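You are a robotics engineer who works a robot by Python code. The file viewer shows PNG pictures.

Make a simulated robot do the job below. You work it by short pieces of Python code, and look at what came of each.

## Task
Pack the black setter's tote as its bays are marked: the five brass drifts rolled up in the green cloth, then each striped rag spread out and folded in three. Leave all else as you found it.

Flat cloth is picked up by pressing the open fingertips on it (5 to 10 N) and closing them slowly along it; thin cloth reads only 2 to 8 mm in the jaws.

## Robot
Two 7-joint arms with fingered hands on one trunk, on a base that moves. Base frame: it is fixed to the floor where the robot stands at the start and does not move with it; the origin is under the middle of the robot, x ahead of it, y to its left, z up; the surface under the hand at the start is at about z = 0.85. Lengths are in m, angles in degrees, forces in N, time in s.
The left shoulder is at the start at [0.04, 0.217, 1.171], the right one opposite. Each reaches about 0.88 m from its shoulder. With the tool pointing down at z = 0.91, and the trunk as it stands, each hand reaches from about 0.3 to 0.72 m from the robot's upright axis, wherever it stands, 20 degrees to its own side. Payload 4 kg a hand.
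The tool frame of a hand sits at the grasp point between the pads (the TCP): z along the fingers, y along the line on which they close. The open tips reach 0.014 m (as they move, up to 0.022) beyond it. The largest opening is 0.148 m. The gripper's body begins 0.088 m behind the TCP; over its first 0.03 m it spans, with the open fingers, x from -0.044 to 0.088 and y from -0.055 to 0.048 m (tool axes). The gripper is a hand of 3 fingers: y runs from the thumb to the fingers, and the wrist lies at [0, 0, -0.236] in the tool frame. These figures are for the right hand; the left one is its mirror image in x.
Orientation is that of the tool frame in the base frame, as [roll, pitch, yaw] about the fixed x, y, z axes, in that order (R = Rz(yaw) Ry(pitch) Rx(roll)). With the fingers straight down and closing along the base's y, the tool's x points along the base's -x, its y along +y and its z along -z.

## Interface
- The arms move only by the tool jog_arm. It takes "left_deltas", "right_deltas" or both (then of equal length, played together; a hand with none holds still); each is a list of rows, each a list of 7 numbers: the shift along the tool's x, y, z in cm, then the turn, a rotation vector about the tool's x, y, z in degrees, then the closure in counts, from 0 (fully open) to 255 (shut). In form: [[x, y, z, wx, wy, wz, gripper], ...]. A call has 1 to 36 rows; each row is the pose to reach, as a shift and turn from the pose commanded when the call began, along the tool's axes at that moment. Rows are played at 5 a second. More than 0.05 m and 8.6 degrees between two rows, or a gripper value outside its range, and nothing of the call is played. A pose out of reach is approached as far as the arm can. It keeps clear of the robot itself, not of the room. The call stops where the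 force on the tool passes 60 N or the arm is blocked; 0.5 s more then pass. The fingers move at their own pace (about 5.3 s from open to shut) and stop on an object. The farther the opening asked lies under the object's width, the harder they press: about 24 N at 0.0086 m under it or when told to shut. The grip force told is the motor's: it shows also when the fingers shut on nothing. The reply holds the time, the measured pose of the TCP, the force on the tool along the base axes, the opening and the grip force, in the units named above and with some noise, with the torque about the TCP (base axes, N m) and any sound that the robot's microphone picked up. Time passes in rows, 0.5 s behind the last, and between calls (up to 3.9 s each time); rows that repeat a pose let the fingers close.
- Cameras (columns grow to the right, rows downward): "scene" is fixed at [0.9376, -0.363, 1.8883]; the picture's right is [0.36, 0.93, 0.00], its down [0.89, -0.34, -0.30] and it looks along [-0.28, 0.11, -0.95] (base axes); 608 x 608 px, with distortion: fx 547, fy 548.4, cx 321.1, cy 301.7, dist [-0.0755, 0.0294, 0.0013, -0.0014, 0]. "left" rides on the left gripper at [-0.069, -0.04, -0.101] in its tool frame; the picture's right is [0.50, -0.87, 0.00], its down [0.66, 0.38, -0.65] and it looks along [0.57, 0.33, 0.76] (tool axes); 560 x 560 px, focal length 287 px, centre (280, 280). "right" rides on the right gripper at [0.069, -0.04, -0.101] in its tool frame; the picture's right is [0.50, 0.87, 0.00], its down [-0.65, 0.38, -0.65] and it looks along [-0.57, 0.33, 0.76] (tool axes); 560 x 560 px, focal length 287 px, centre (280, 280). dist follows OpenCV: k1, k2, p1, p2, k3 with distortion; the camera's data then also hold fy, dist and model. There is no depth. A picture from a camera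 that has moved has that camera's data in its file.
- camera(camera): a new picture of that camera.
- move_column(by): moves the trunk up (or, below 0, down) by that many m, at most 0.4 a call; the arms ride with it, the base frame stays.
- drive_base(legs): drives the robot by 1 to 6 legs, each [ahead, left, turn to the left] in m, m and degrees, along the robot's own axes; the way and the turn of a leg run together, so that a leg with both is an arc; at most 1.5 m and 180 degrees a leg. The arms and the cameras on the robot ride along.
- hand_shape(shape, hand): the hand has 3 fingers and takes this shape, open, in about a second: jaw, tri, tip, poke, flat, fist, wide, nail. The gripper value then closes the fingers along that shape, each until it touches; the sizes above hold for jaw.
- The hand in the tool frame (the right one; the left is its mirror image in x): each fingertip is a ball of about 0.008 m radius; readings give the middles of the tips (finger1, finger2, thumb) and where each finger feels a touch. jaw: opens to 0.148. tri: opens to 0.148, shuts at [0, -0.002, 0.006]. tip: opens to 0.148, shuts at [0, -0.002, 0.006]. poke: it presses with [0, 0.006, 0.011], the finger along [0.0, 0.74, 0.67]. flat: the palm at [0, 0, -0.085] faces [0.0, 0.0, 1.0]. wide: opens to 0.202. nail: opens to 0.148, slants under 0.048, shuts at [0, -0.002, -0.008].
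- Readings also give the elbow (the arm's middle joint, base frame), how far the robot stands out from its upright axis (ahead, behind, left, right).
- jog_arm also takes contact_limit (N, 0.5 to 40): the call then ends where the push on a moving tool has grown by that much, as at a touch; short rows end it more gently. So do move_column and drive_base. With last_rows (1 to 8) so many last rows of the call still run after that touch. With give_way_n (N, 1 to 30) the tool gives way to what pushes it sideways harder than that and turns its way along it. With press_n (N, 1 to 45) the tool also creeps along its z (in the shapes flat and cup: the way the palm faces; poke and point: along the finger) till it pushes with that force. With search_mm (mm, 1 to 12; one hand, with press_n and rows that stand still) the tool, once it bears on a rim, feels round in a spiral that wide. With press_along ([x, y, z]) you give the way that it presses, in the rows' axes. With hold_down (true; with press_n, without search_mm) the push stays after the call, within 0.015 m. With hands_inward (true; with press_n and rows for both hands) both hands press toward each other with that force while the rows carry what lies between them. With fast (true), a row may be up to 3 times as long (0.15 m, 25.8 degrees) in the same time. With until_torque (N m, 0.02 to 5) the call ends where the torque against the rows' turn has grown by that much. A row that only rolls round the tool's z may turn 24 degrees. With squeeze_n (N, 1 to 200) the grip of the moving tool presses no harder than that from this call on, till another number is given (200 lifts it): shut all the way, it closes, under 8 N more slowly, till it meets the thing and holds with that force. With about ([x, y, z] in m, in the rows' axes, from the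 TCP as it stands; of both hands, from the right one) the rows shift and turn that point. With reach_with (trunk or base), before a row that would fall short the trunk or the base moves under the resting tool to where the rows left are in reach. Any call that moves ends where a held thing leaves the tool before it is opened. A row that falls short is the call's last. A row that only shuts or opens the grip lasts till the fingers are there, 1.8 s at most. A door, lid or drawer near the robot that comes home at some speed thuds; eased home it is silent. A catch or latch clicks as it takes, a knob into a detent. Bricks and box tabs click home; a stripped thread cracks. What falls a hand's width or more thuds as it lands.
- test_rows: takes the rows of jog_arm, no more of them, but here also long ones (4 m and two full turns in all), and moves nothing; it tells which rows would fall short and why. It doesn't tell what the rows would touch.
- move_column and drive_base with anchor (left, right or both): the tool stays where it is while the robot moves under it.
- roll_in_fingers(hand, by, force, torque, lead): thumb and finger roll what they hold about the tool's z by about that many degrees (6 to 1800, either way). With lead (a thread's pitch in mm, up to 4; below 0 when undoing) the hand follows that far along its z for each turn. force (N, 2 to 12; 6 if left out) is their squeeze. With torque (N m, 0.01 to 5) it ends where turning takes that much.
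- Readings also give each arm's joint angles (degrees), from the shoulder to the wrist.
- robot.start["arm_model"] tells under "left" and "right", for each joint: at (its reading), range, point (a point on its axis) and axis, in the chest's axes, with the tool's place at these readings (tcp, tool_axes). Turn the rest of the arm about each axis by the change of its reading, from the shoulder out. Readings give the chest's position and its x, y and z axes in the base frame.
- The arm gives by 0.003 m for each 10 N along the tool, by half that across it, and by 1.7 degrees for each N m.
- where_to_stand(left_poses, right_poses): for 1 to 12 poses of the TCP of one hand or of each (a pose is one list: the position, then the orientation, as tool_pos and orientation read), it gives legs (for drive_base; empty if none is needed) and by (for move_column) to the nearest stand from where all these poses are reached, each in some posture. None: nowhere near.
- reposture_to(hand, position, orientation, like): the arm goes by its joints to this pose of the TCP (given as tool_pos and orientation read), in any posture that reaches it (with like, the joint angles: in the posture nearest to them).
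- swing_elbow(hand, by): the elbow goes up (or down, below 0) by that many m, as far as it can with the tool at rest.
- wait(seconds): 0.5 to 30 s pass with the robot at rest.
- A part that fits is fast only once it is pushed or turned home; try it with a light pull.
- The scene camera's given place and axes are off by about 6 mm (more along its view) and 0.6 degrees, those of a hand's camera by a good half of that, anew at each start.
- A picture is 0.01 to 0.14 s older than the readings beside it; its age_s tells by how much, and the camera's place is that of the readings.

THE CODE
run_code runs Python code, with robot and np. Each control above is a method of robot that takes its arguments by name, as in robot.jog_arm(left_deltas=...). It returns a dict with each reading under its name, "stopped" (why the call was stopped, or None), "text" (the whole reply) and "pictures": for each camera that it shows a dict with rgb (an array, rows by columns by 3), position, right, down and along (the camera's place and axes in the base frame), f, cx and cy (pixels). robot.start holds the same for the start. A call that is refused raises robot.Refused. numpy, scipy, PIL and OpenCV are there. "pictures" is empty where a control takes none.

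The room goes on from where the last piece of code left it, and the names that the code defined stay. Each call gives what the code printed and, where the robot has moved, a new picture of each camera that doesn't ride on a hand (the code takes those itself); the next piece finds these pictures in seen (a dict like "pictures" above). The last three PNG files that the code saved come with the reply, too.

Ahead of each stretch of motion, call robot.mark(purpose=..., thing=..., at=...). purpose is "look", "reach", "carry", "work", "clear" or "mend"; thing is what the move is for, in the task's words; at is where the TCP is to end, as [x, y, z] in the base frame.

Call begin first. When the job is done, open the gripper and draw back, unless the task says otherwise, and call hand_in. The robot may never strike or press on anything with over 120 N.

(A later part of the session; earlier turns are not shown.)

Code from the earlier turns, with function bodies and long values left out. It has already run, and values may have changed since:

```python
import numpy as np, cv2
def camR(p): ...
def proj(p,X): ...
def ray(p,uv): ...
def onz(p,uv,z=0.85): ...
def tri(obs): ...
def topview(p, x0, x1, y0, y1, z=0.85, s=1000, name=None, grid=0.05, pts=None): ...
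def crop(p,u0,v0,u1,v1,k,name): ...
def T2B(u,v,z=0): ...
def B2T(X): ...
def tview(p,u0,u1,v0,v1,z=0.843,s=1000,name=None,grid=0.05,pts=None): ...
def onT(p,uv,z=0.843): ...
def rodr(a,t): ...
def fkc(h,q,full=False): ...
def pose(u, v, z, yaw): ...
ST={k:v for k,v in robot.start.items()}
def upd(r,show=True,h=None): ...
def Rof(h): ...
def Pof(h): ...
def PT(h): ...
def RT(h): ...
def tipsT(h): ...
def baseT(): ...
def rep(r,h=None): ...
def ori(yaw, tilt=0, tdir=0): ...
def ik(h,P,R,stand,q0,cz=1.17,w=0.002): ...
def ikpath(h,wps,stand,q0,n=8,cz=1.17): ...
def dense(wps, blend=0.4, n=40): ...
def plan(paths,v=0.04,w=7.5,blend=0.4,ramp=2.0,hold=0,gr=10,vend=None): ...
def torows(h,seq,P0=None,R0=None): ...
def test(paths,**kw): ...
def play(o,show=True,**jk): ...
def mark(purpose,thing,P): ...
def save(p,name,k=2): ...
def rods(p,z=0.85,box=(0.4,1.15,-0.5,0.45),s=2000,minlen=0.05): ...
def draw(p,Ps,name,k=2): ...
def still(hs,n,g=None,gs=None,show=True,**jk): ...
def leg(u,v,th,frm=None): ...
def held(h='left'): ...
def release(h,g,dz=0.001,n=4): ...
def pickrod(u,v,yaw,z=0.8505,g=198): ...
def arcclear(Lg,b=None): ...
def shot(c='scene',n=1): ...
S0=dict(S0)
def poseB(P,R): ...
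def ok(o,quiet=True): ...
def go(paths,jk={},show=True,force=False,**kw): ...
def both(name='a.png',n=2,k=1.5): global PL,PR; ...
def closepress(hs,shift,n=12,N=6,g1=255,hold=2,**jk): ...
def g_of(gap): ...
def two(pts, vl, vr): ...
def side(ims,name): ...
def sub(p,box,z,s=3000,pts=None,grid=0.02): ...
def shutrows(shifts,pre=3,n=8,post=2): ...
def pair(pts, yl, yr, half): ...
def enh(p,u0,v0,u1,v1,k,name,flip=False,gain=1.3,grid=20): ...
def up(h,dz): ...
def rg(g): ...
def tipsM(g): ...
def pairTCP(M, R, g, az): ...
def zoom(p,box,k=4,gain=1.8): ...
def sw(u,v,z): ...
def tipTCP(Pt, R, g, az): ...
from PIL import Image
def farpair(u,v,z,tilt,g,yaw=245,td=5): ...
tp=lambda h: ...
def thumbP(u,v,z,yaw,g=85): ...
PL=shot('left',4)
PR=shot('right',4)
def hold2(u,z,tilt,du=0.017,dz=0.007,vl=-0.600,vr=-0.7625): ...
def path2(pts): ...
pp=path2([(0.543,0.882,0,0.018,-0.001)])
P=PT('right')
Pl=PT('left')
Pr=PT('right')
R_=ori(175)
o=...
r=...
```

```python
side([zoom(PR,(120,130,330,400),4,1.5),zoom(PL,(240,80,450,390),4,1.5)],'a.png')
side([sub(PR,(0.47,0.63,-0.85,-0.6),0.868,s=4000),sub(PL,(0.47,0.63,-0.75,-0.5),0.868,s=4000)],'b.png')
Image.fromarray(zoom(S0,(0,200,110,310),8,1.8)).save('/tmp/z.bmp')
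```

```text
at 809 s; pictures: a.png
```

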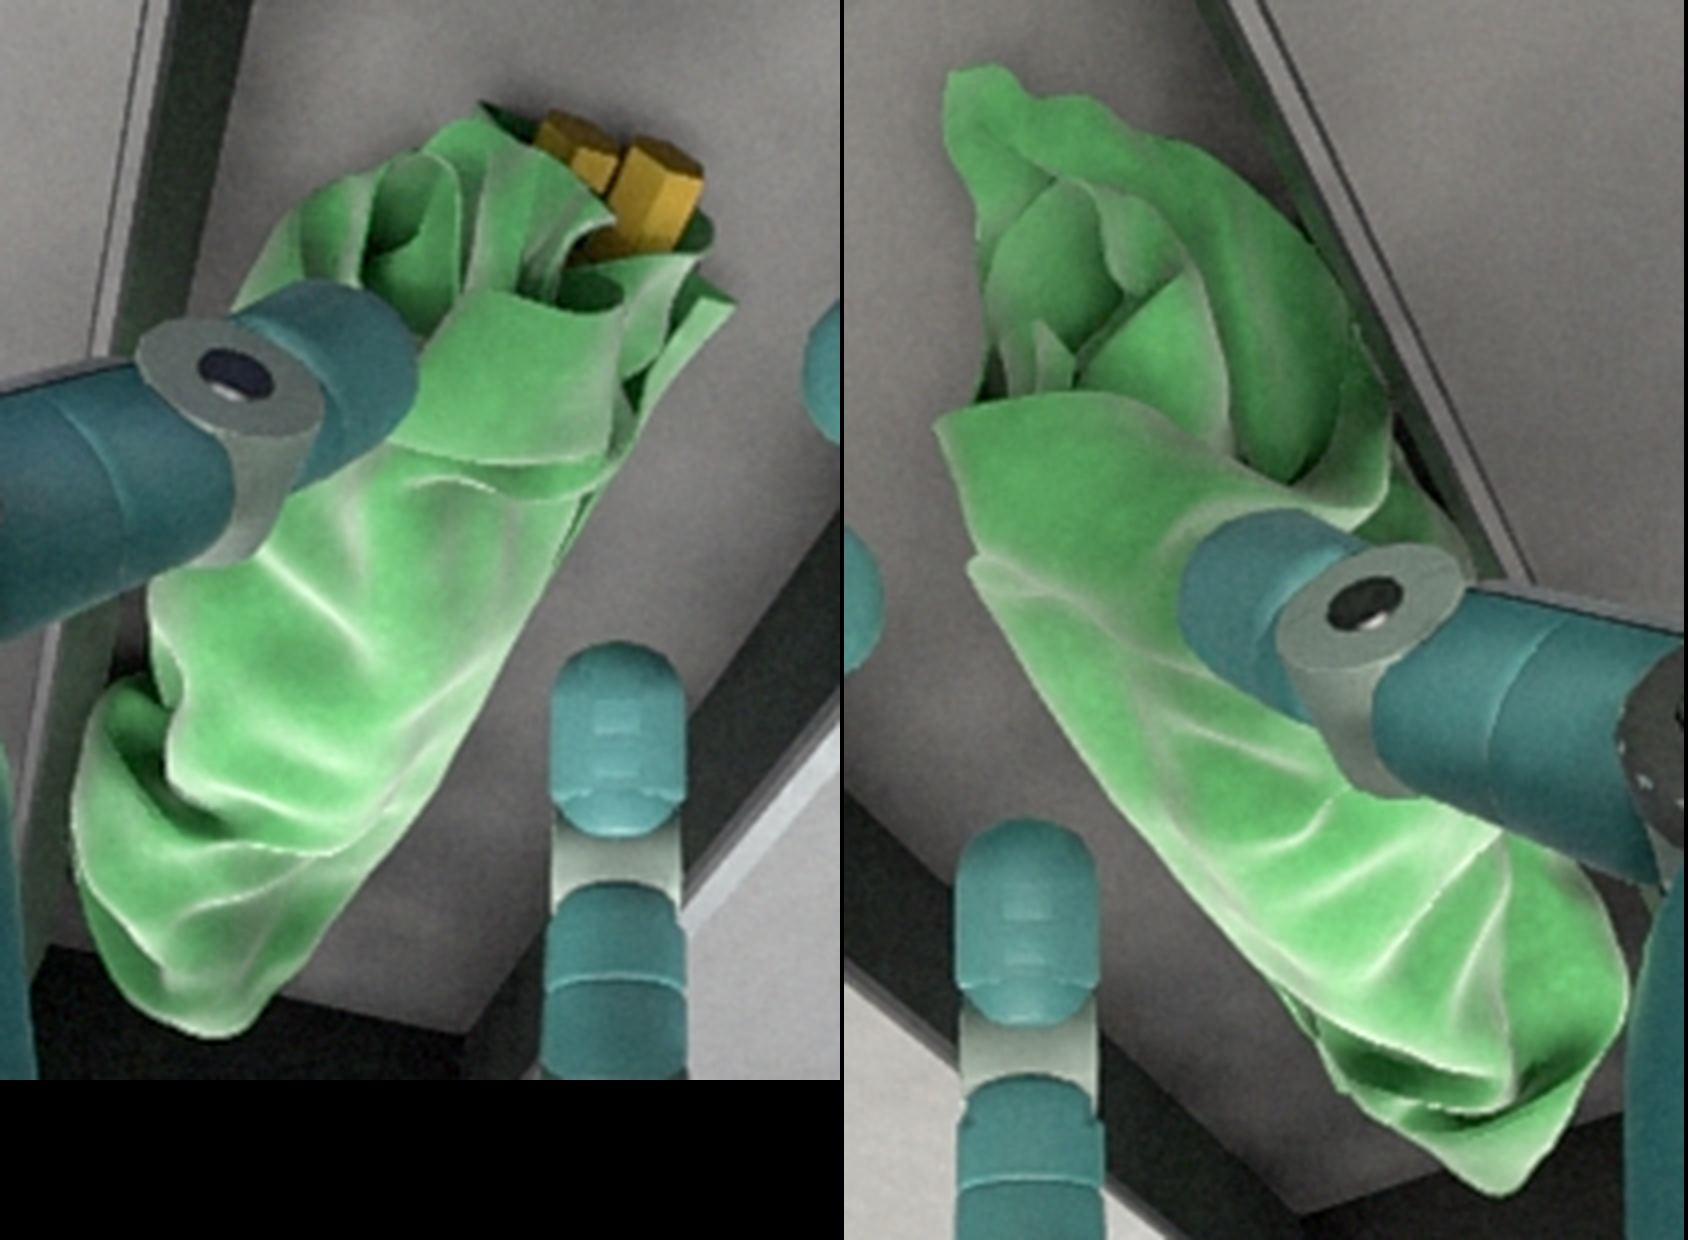

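```python
a=sub(PR,(0.47,0.63,-0.85,-0.6),0.868,s=4000);b=sub(PL,(0.47,0.63,-0.75,-0.5),0.868,s=4000)
print(a.shape)
Image.fromarray(np.clip(np.concatenate([a,b],0 if a.shape[1]>a.shape[0] else 1)*1.4,0,255).astype(np.uint8)).save('b.png')
for uv in [(120+660/4,130+170/4),(120+585/4,130+140/4),(120+600/4,130+262/4),(120+700/4,130+255/4),(120+480/4,130+102/4),(120+735/4,130+303/4),(120+500/4,130+292/4),(120+610/4,130+218/4)]:
    print(np.round(uv),[onT(PR,uv,z).round(3)[0][:2] for z in (0.857,0.868,0.885)])
```

```text
(640, 1000, 3)
[285. 172.] [array([ 0.545, -0.794]), array([ 0.547, -0.797]), array([ 0.55 , -0.803])]
[266. 165.] [array([ 0.558, -0.793]), array([ 0.559, -0.797]), array([ 0.561, -0.802])]
[270. 196.] [array([ 0.548, -0.775]), array([ 0.55, -0.78]), array([ 0.552, -0.787])]
[295. 194.] [array([ 0.533, -0.784]), array([ 0.536, -0.788]), array([ 0.54 , -0.794])]
[240. 156.] [array([ 0.575, -0.792]), array([ 0.575, -0.795]), array([ 0.576, -0.801])]
[304. 206.] [array([ 0.524, -0.778]), array([ 0.527, -0.783]), array([ 0.532, -0.79 ])]
[245. 203.] [array([ 0.561, -0.763]), array([ 0.562, -0.768]), array([ 0.564, -0.777])]
[272. 184.] [array([ 0.55 , -0.783]), array([ 0.551, -0.787]), array([ 0.554, -0.794])]
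at 809 s; pictures: b.png
```

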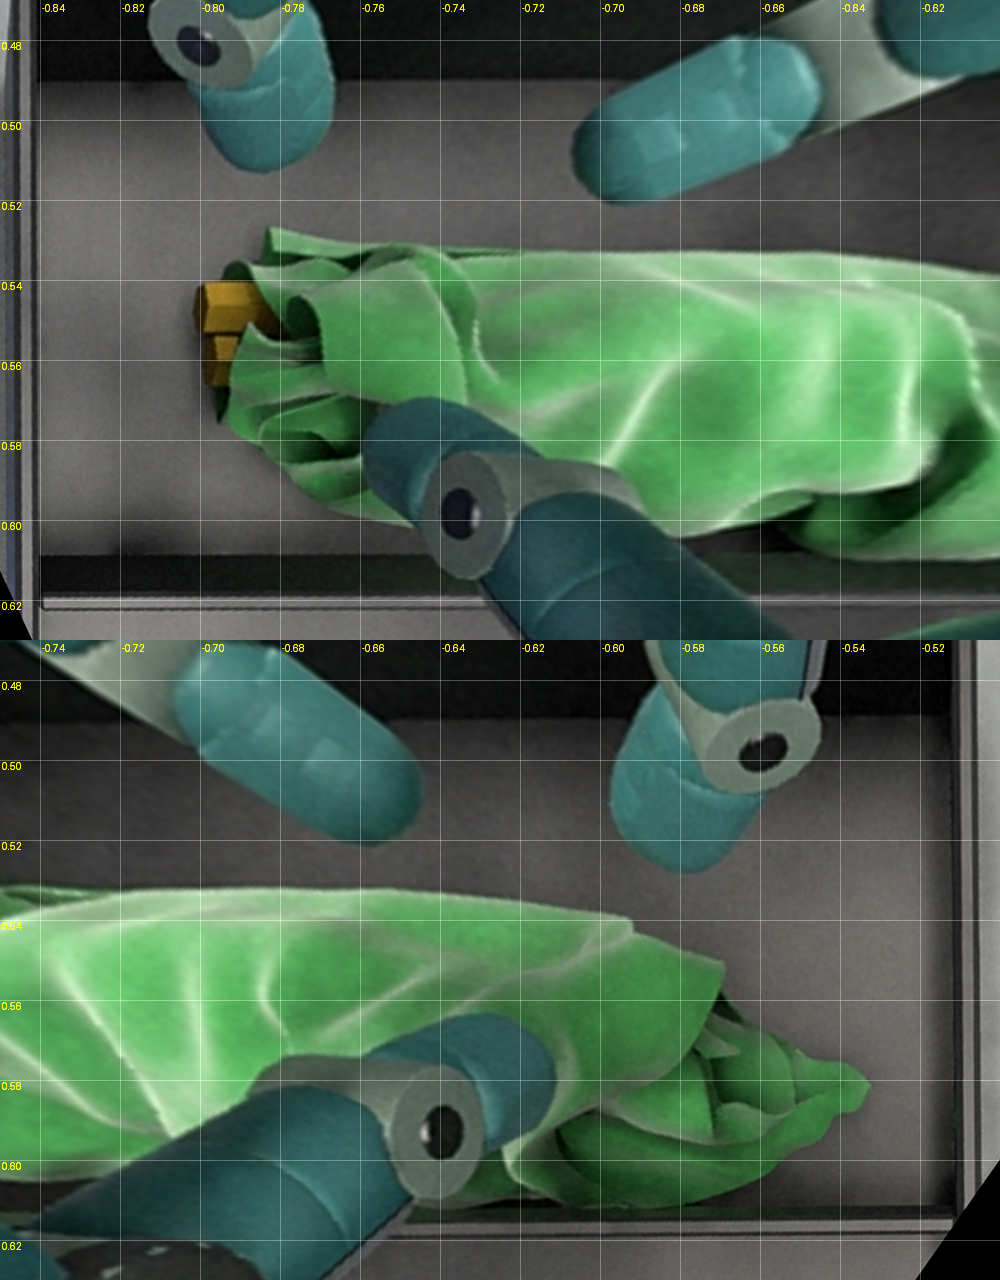

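```python
mark('work','the green cloth: smooth its end over the drifts',(0.545,-0.785,0.89))
R_=ori(175)
r=go({'right':[((0.545,-0.752,0.925),R_,215),((0.545,-0.747,0.908),R_,232)]},v=0.012,gr=9,show=False);print(r['stopped'])
P=PT('right')
r=go({'right':[((0.545,-0.747,0.880),R_,232)]},v=0.003,ramp=1,jk=dict(contact_limit=3))
both('a.png',4)
```

```text
None
t 814.2 stopped: stopped in row 9 (right hand): the force on the tool changed by as much as was asked; the commanded pose now lies on the row's line, as far along as the tool got | base [-0.041 -0.625 -7.1  ] chest z 1.2181
  right P [ 0.5448 -0.7466  0.8907] z [-0.  0. -1.] yaw 174.9 F [ 0.2 -0.6  0.8] gap 0.0127 grip 0.1 q [87.6, 8.8, -104.4, 62.2, -112.1, 90.2, 24.2]
   > right joints allow a turn about the tool's z of: [170.0, -190.0]
   > stopped in row 9 (right hand): the force on the tool changed by as much as was asked; the commanded pose now lies on the row's line, as far along as the tool got
at 816 s; pictures: scene, a.png
```

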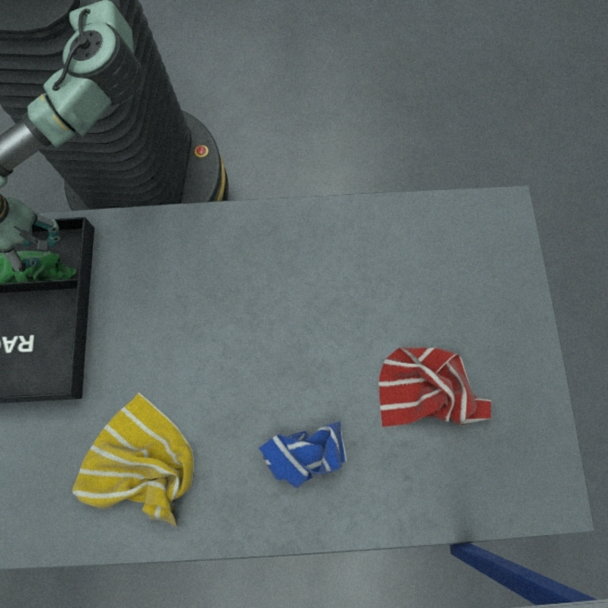

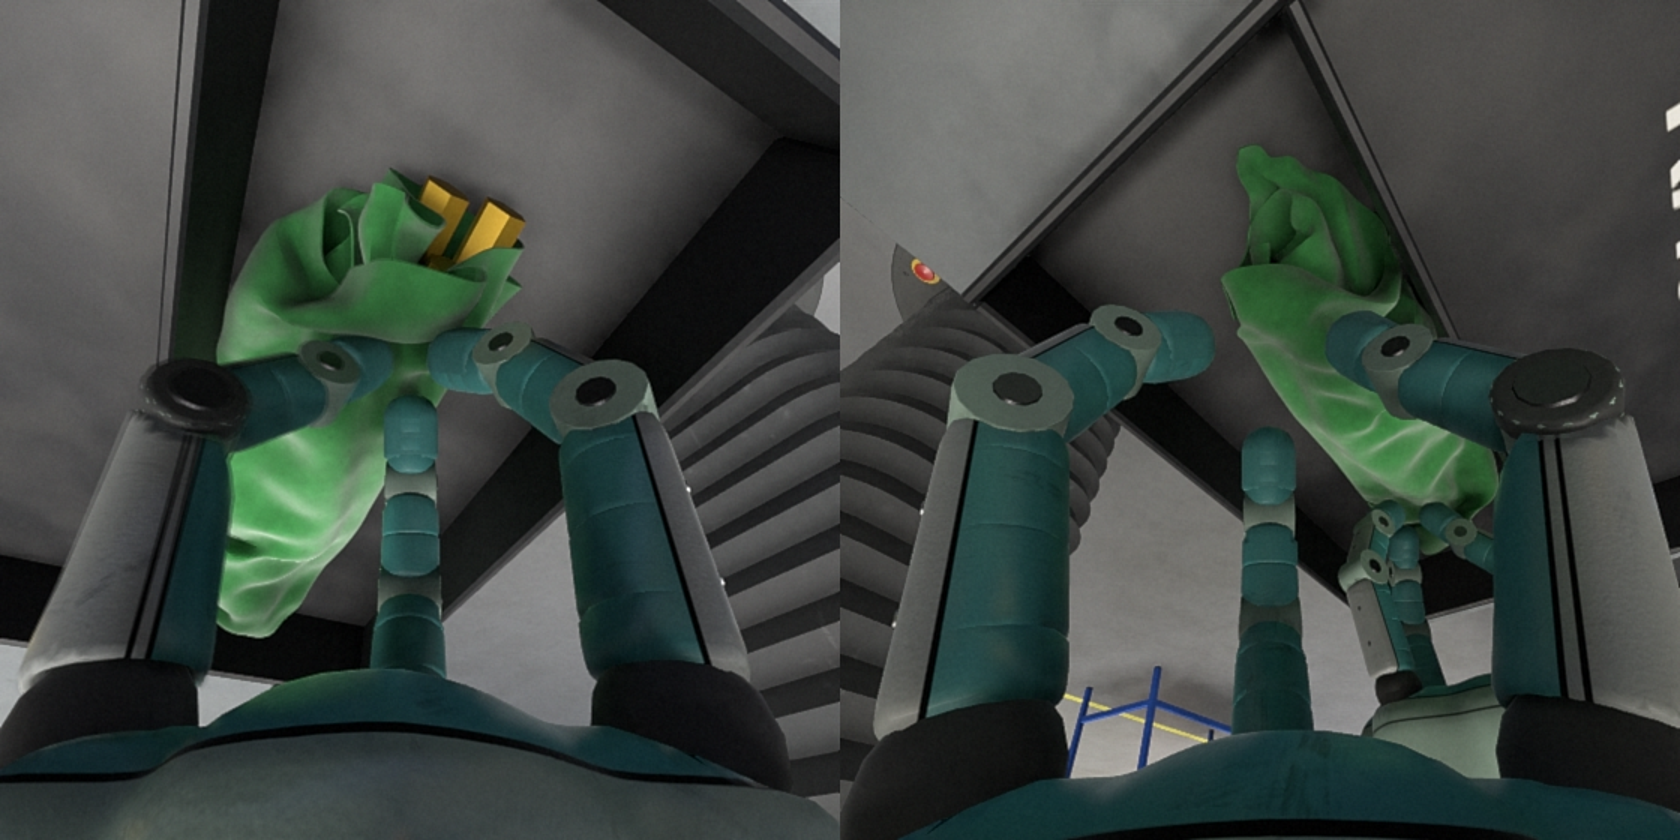

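```python
P=PT('right')
r=go({'right':[(P+[0,-0.026,0],R_,232)]},v=0.004,ramp=1,jk=dict(press_n=2))
both('a.png',4)
```

```text
t 822.9 stopped: None | base [-0.041 -0.625 -7.1  ] chest z 1.2181
  right P [ 0.5448 -0.7728  0.89  ] z [-0.  0. -1.] yaw 175.4 F [ 0.3 -0.1  1.1] gap 0.0139 grip 0.1 q [87.7, 11.9, -104.7, 63.6, -111.8, 89.7, 22.1]
   > right_touch: [-, [-0.0137, 0.0018, 0.015], -]
   > right joints allow a turn about the tool's z of: [170.0, -190.0]
at 825 s; pictures: scene, a.png
```

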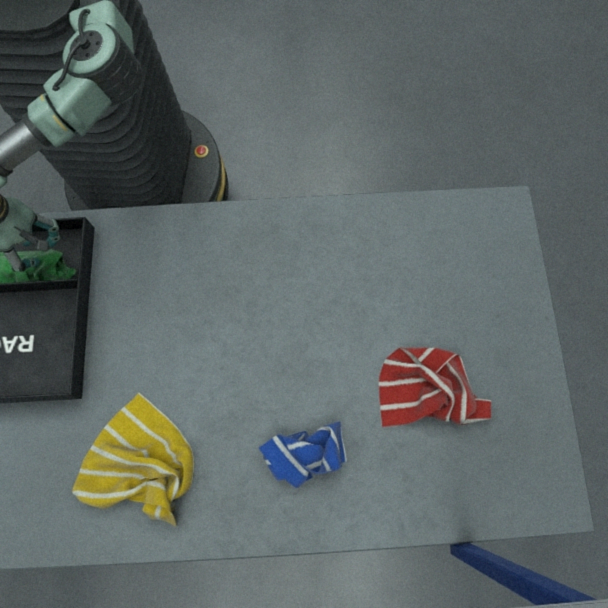

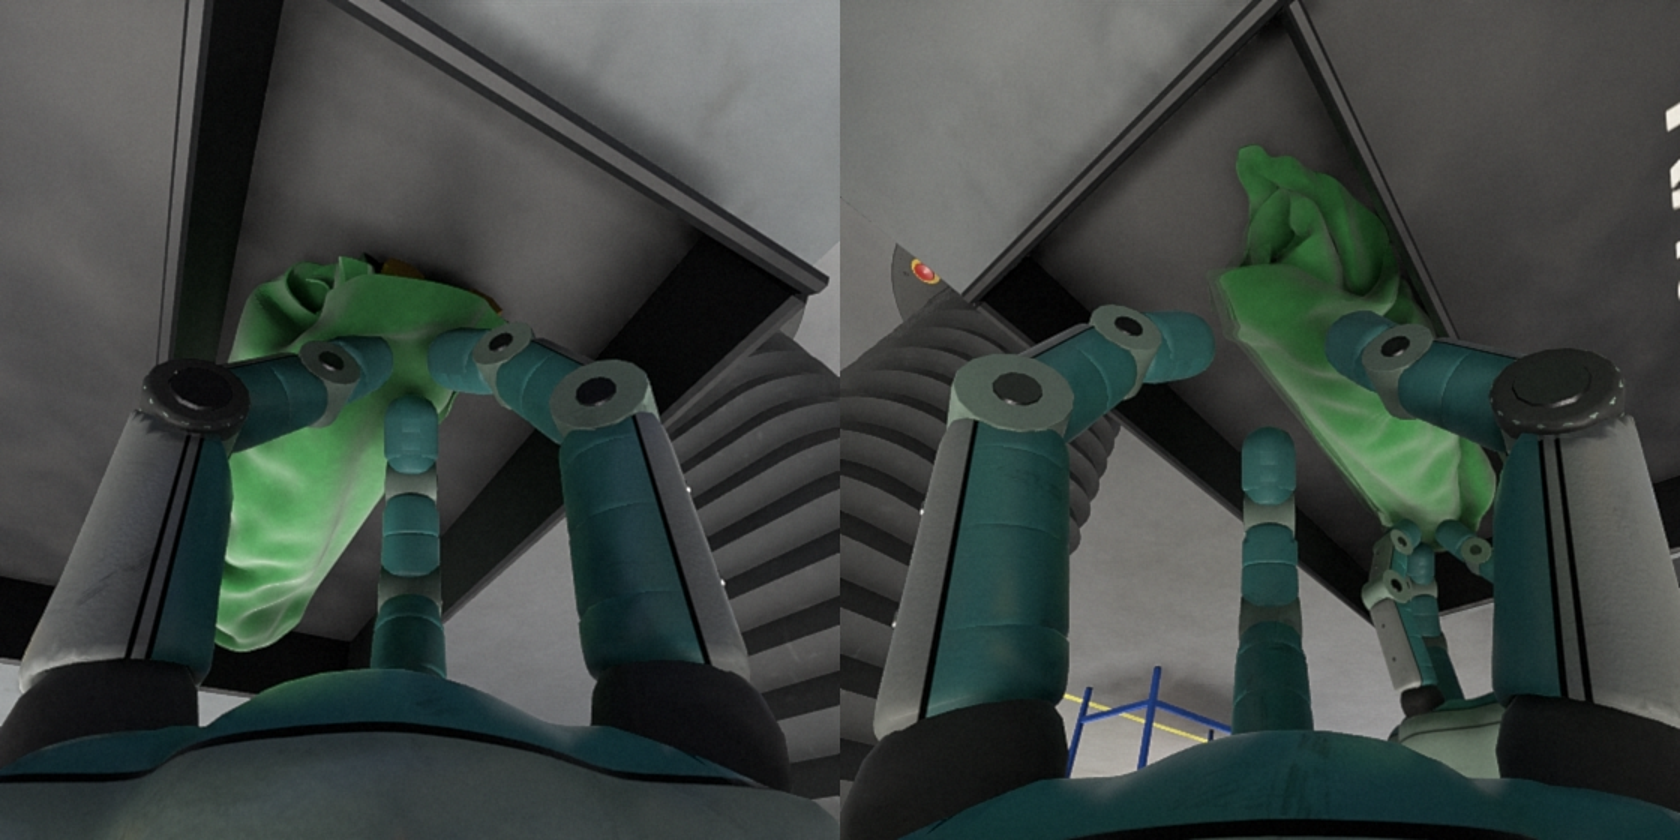

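```python
P=PT('right')
r=go({'right':[(P+[0,-0.009,0.0],R_,232),(P+[0,-0.012,0.012],R_,228),(P+[0,-0.005,0.06],R_,205)]},v=[0.004,0.006,0.015],ramp=1.5,hold=1,blend=0.3)
both('a.png',1)
both('a.png',3)
side([zoom(PR,(120,130,330,400),4,1.5),zoom(PL,(240,80,450,390),4,1.5)],'b.png')
```

```text
t 828.7 stopped: None | base [-0.041 -0.625 -7.1  ] chest z 1.2181
  right P [ 0.5456 -0.7776  0.95  ] z [-0.  0. -1.] yaw 175.0 F [-0.2 -0.7 -0.2] gap 0.0282 grip 0.0 q [93.9, 13.3, -104.3, 66.1, -109.7, 94.8, 20.6]
   > right joints allow a turn about the tool's z of: [160.0, -190.0]
at 829 s; pictures: scene, a.png, b.png
```

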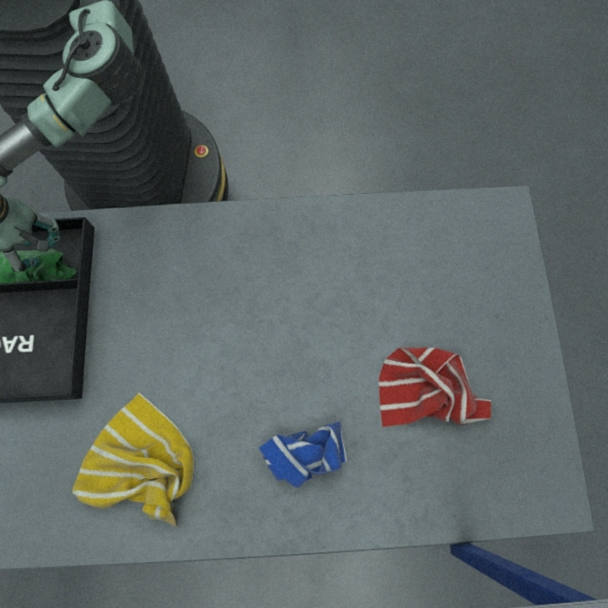

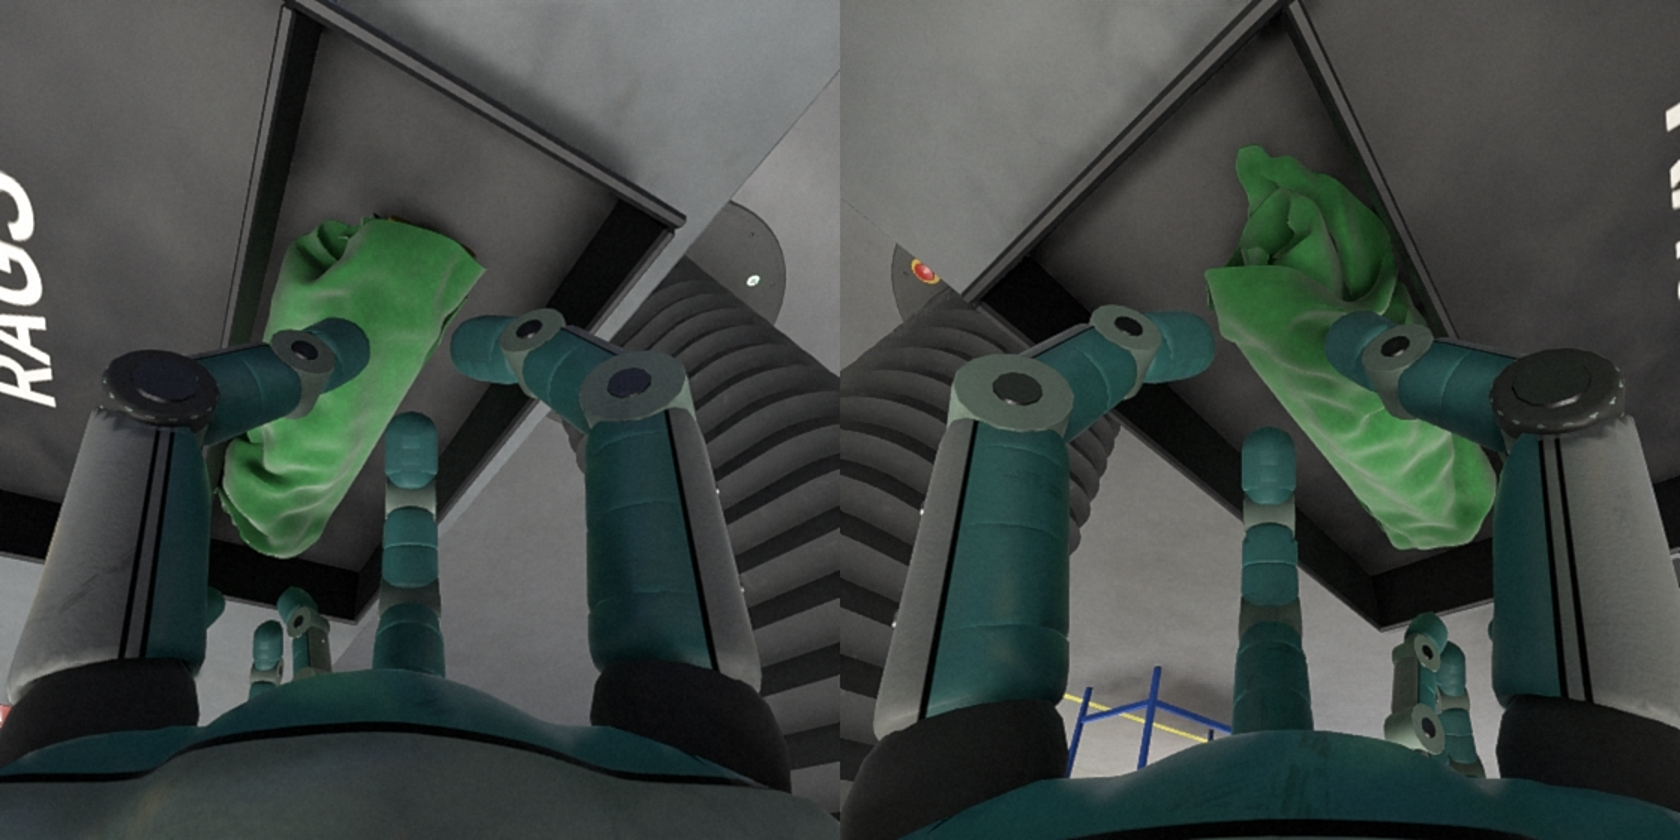

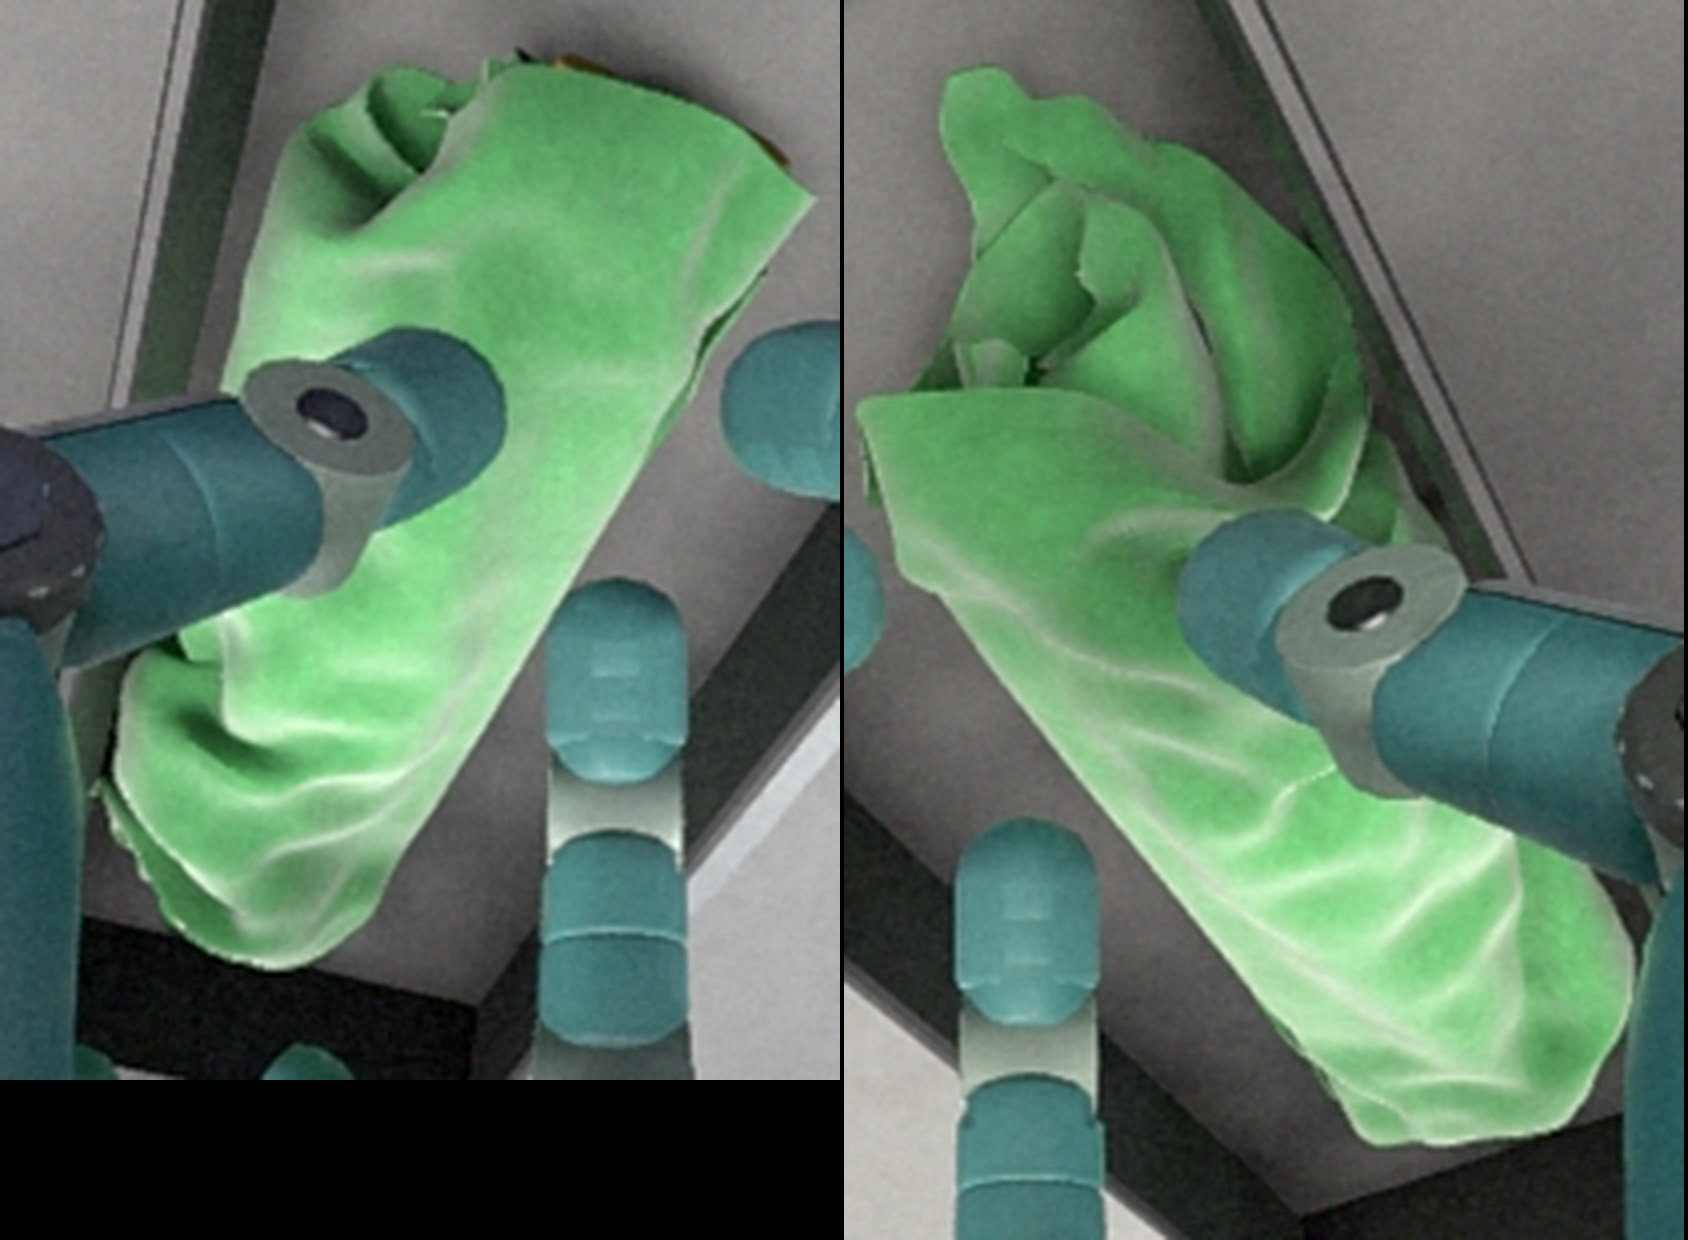

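```python
a=sub(PR,(0.47,0.63,-0.85,-0.6),0.868,s=4000);b=sub(PL,(0.47,0.63,-0.75,-0.5),0.868,s=4000)
Image.fromarray(np.clip(np.concatenate([a,b],0)*1.4,0,255).astype(np.uint8)).save('b.png')
S=shot('scene',8)
tview(S,0.72,1.14,-0.58,0.34,z=0.853,s=1800,name='t.png')
```

```text
at 829 s; pictures: b.png, t.png
```

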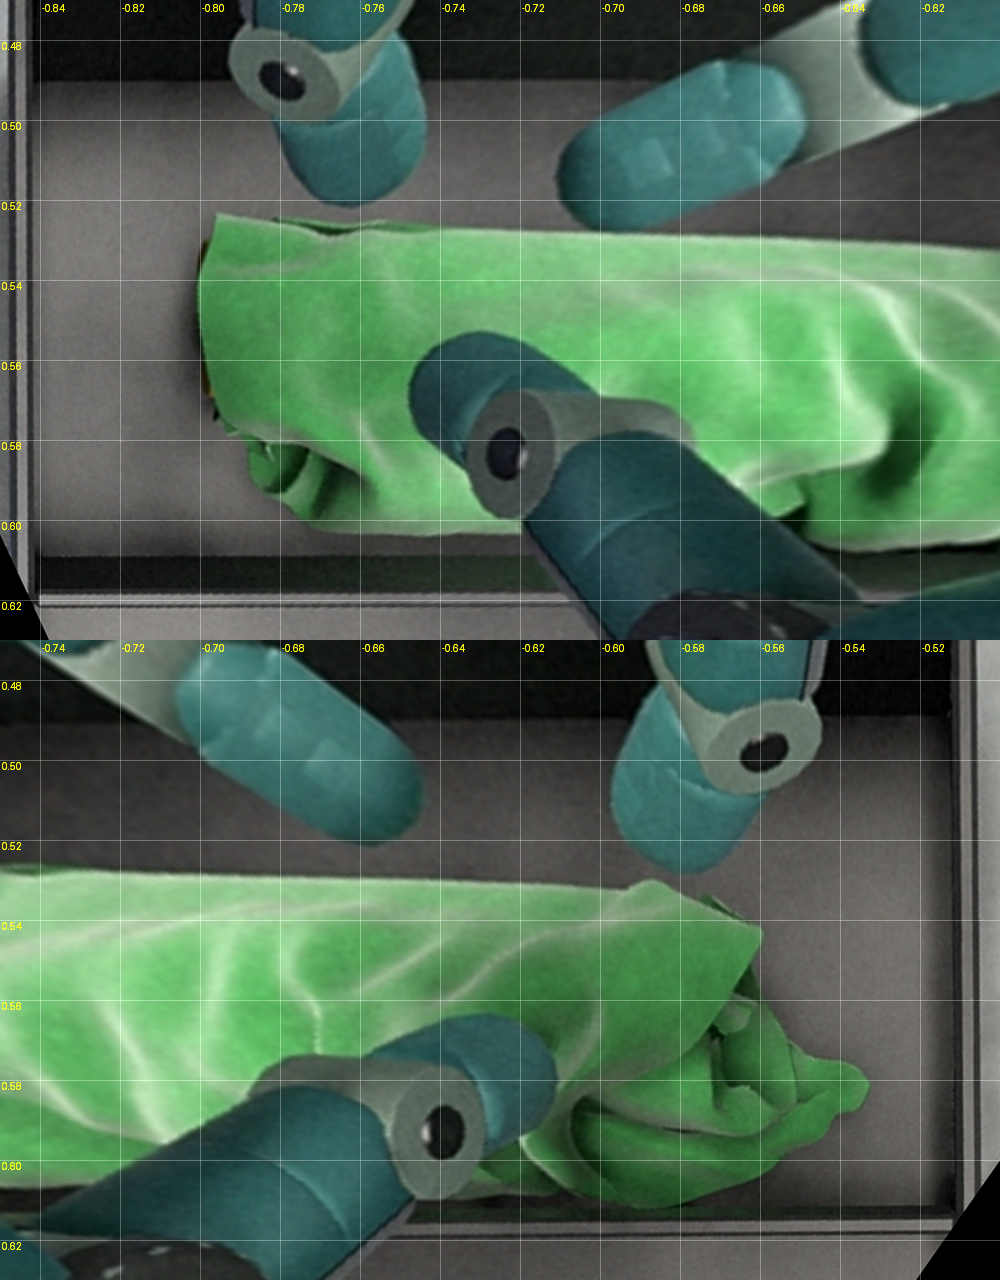

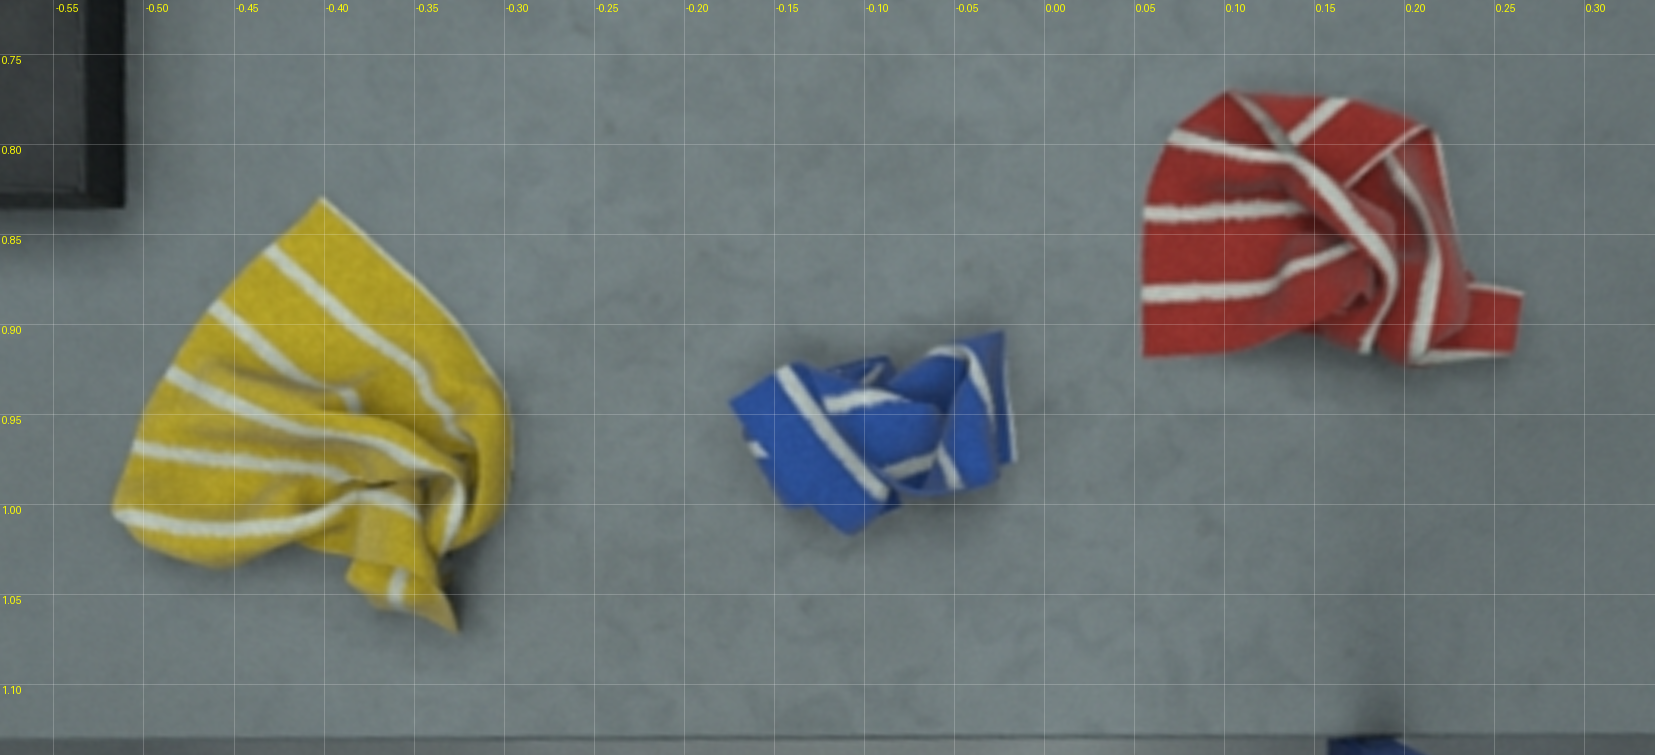

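```python
L=leg(0.19,-0.45,-7.1);print(L,arcclear(L))
mark('reach','the yellow striped rag',(0.835,-0.40,0.867))
r=upd(robot.drive_base(legs=[L]))
both('a.png',3)
```

```text
[0.20752722375500138, 0.20245576047084418, 1.7763568394002505e-15] [0.255 0.232 0.209 0.186 0.163 0.139 0.116 0.093 0.07  0.047 0.024]
t 831.7 stopped: None | base [ 0.185 -0.45  -7.1  ] chest z 1.2181
  left P [ 0.7864 -0.4019  0.9443] z [ 0.   -0.01 -1.  ] yaw 175.3 F [-0.4  0.6  0.2] gap 0.0371 grip 0.1 q [92.4, 21.4, -101.5, 74.7, -114.1, 95.7, 26.1]
  right P [ 0.7755 -0.6004  0.9498] z [-0.  0. -1.] yaw 175.3 F [ 0.1 -0.5  0.3] gap 0.0282 grip 0.1 q [93.9, 13.3, -104.3, 66.1, -109.7, 94.8, 20.6]
at 832 s; pictures: scene, a.png
```

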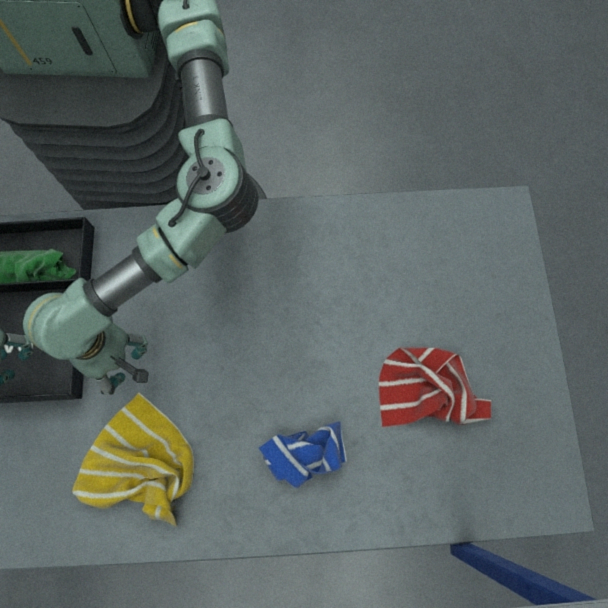

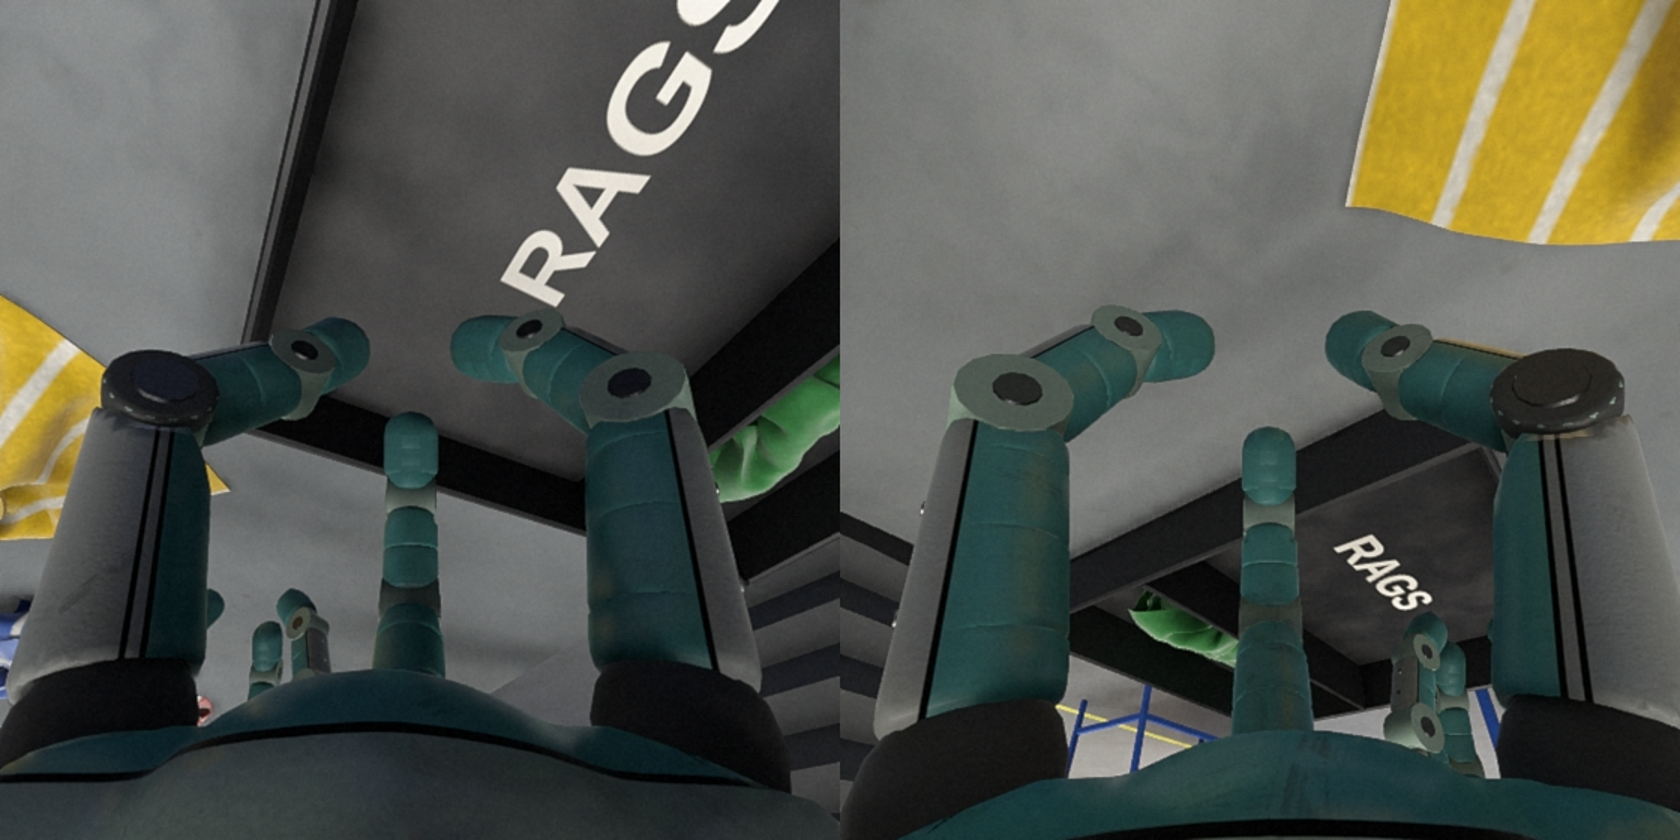

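```python
S=shot('scene',4)
print(onT(PL,(338,137.3),0.852),onT(PR,(153,327),0.852),onT(S,(139.5,393),0.852))
X,e=tri([(PL,(338,137.3)),(PR,(153,327))]);print(B2T(X),e)
o=plan({'left':[((0.832,-0.402,0.89),ori(180),196),((0.835,-0.402,0.866),ori(180),196)]});print(ok(o))
```

```text
[[ 0.83292448 -0.39838928  0.852     ]] [[ 0.83050917 -0.39910958  0.852     ]] [[ 0.83126349 -0.3990355   0.852     ]]
[ 0.83174599 -0.39846774  0.85151767] [array([-1.7,  1.1]), array([-1.1, -0.3])]
True
at 832 s; pictures: scene
```

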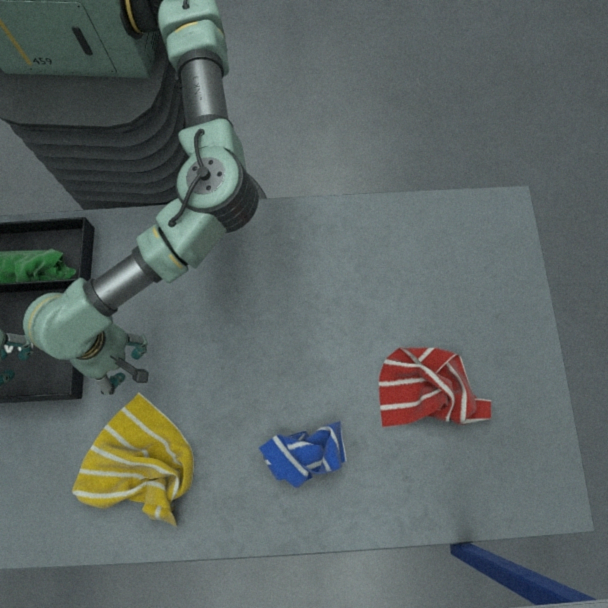

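```python
r=go({'left':[((0.829,-0.399,0.90),ori(180),197),((0.833,-0.399,0.870),ori(180),197)]},v=0.025,show=False);print(r['stopped'])
r=play(shutrows({'left':(0,0,0)},pre=3,n=7),press_n=8)
both('a.png',2)
```

```text
None
t 837.6 stopped: None | base [ 0.185 -0.45  -7.1  ] chest z 1.2182
  left P [ 0.8343 -0.4002  0.8668] z [ 0.01 -0.   -1.  ] yaw -179.9 F [ 0.3 -0.2  8.3] gap 0.0 grip 23.8 q [83.7, 13.6, -101.9, 51.8, -113.3, 89.7, 19.3]
   > left_mean force: [0.08, -0.04, 7.38]
   > right_mean force: [0.03, -0.57, -0.12]
   > left joints allow a turn about the tool's z of: [190.0, -160.0]
at 838 s; pictures: scene, a.png
```

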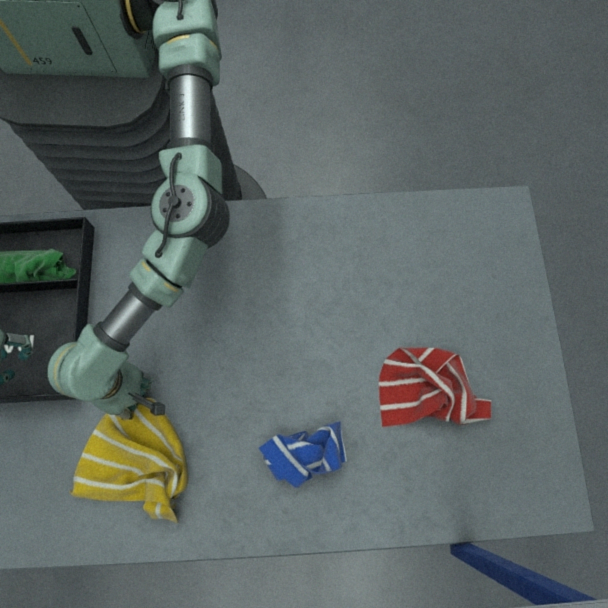

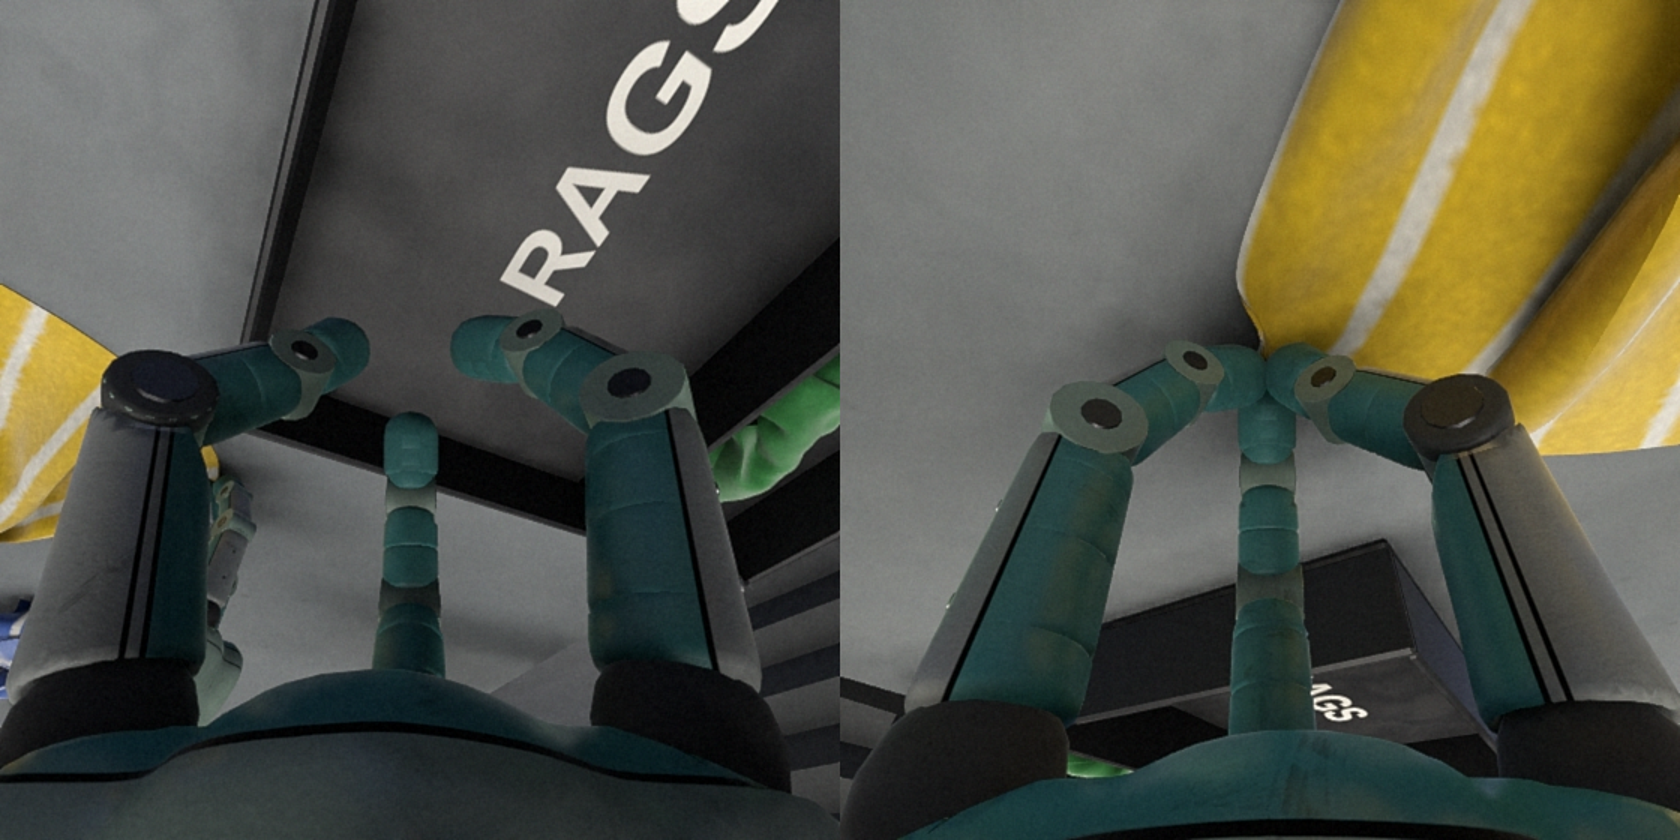

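```python
mark('work','the yellow striped rag: lift it to shake it out',(0.70,-0.27,1.20))
P=PT('left')
r=go({'left':[(P+[-0.004,0.003,0.035],ori(180),255)]},v=0.012,ramp=1.5)
both('a.png',1)
```

```text
t 839.2 stopped: None | base [ 0.185 -0.45  -7.1  ] chest z 1.2181
  left P [ 0.8296 -0.3963  0.8982] z [-0.01  0.   -1.  ] yaw 179.7 F [ 0.2 -0.   0.5] gap 0.0 grip 24.1 q [87.2, 15.5, -102.3, 56.1, -112.6, 93.0, 19.4]
   > left joints allow a turn about the tool's z of: [190.0, -160.0]
at 839 s; pictures: scene, a.png
```

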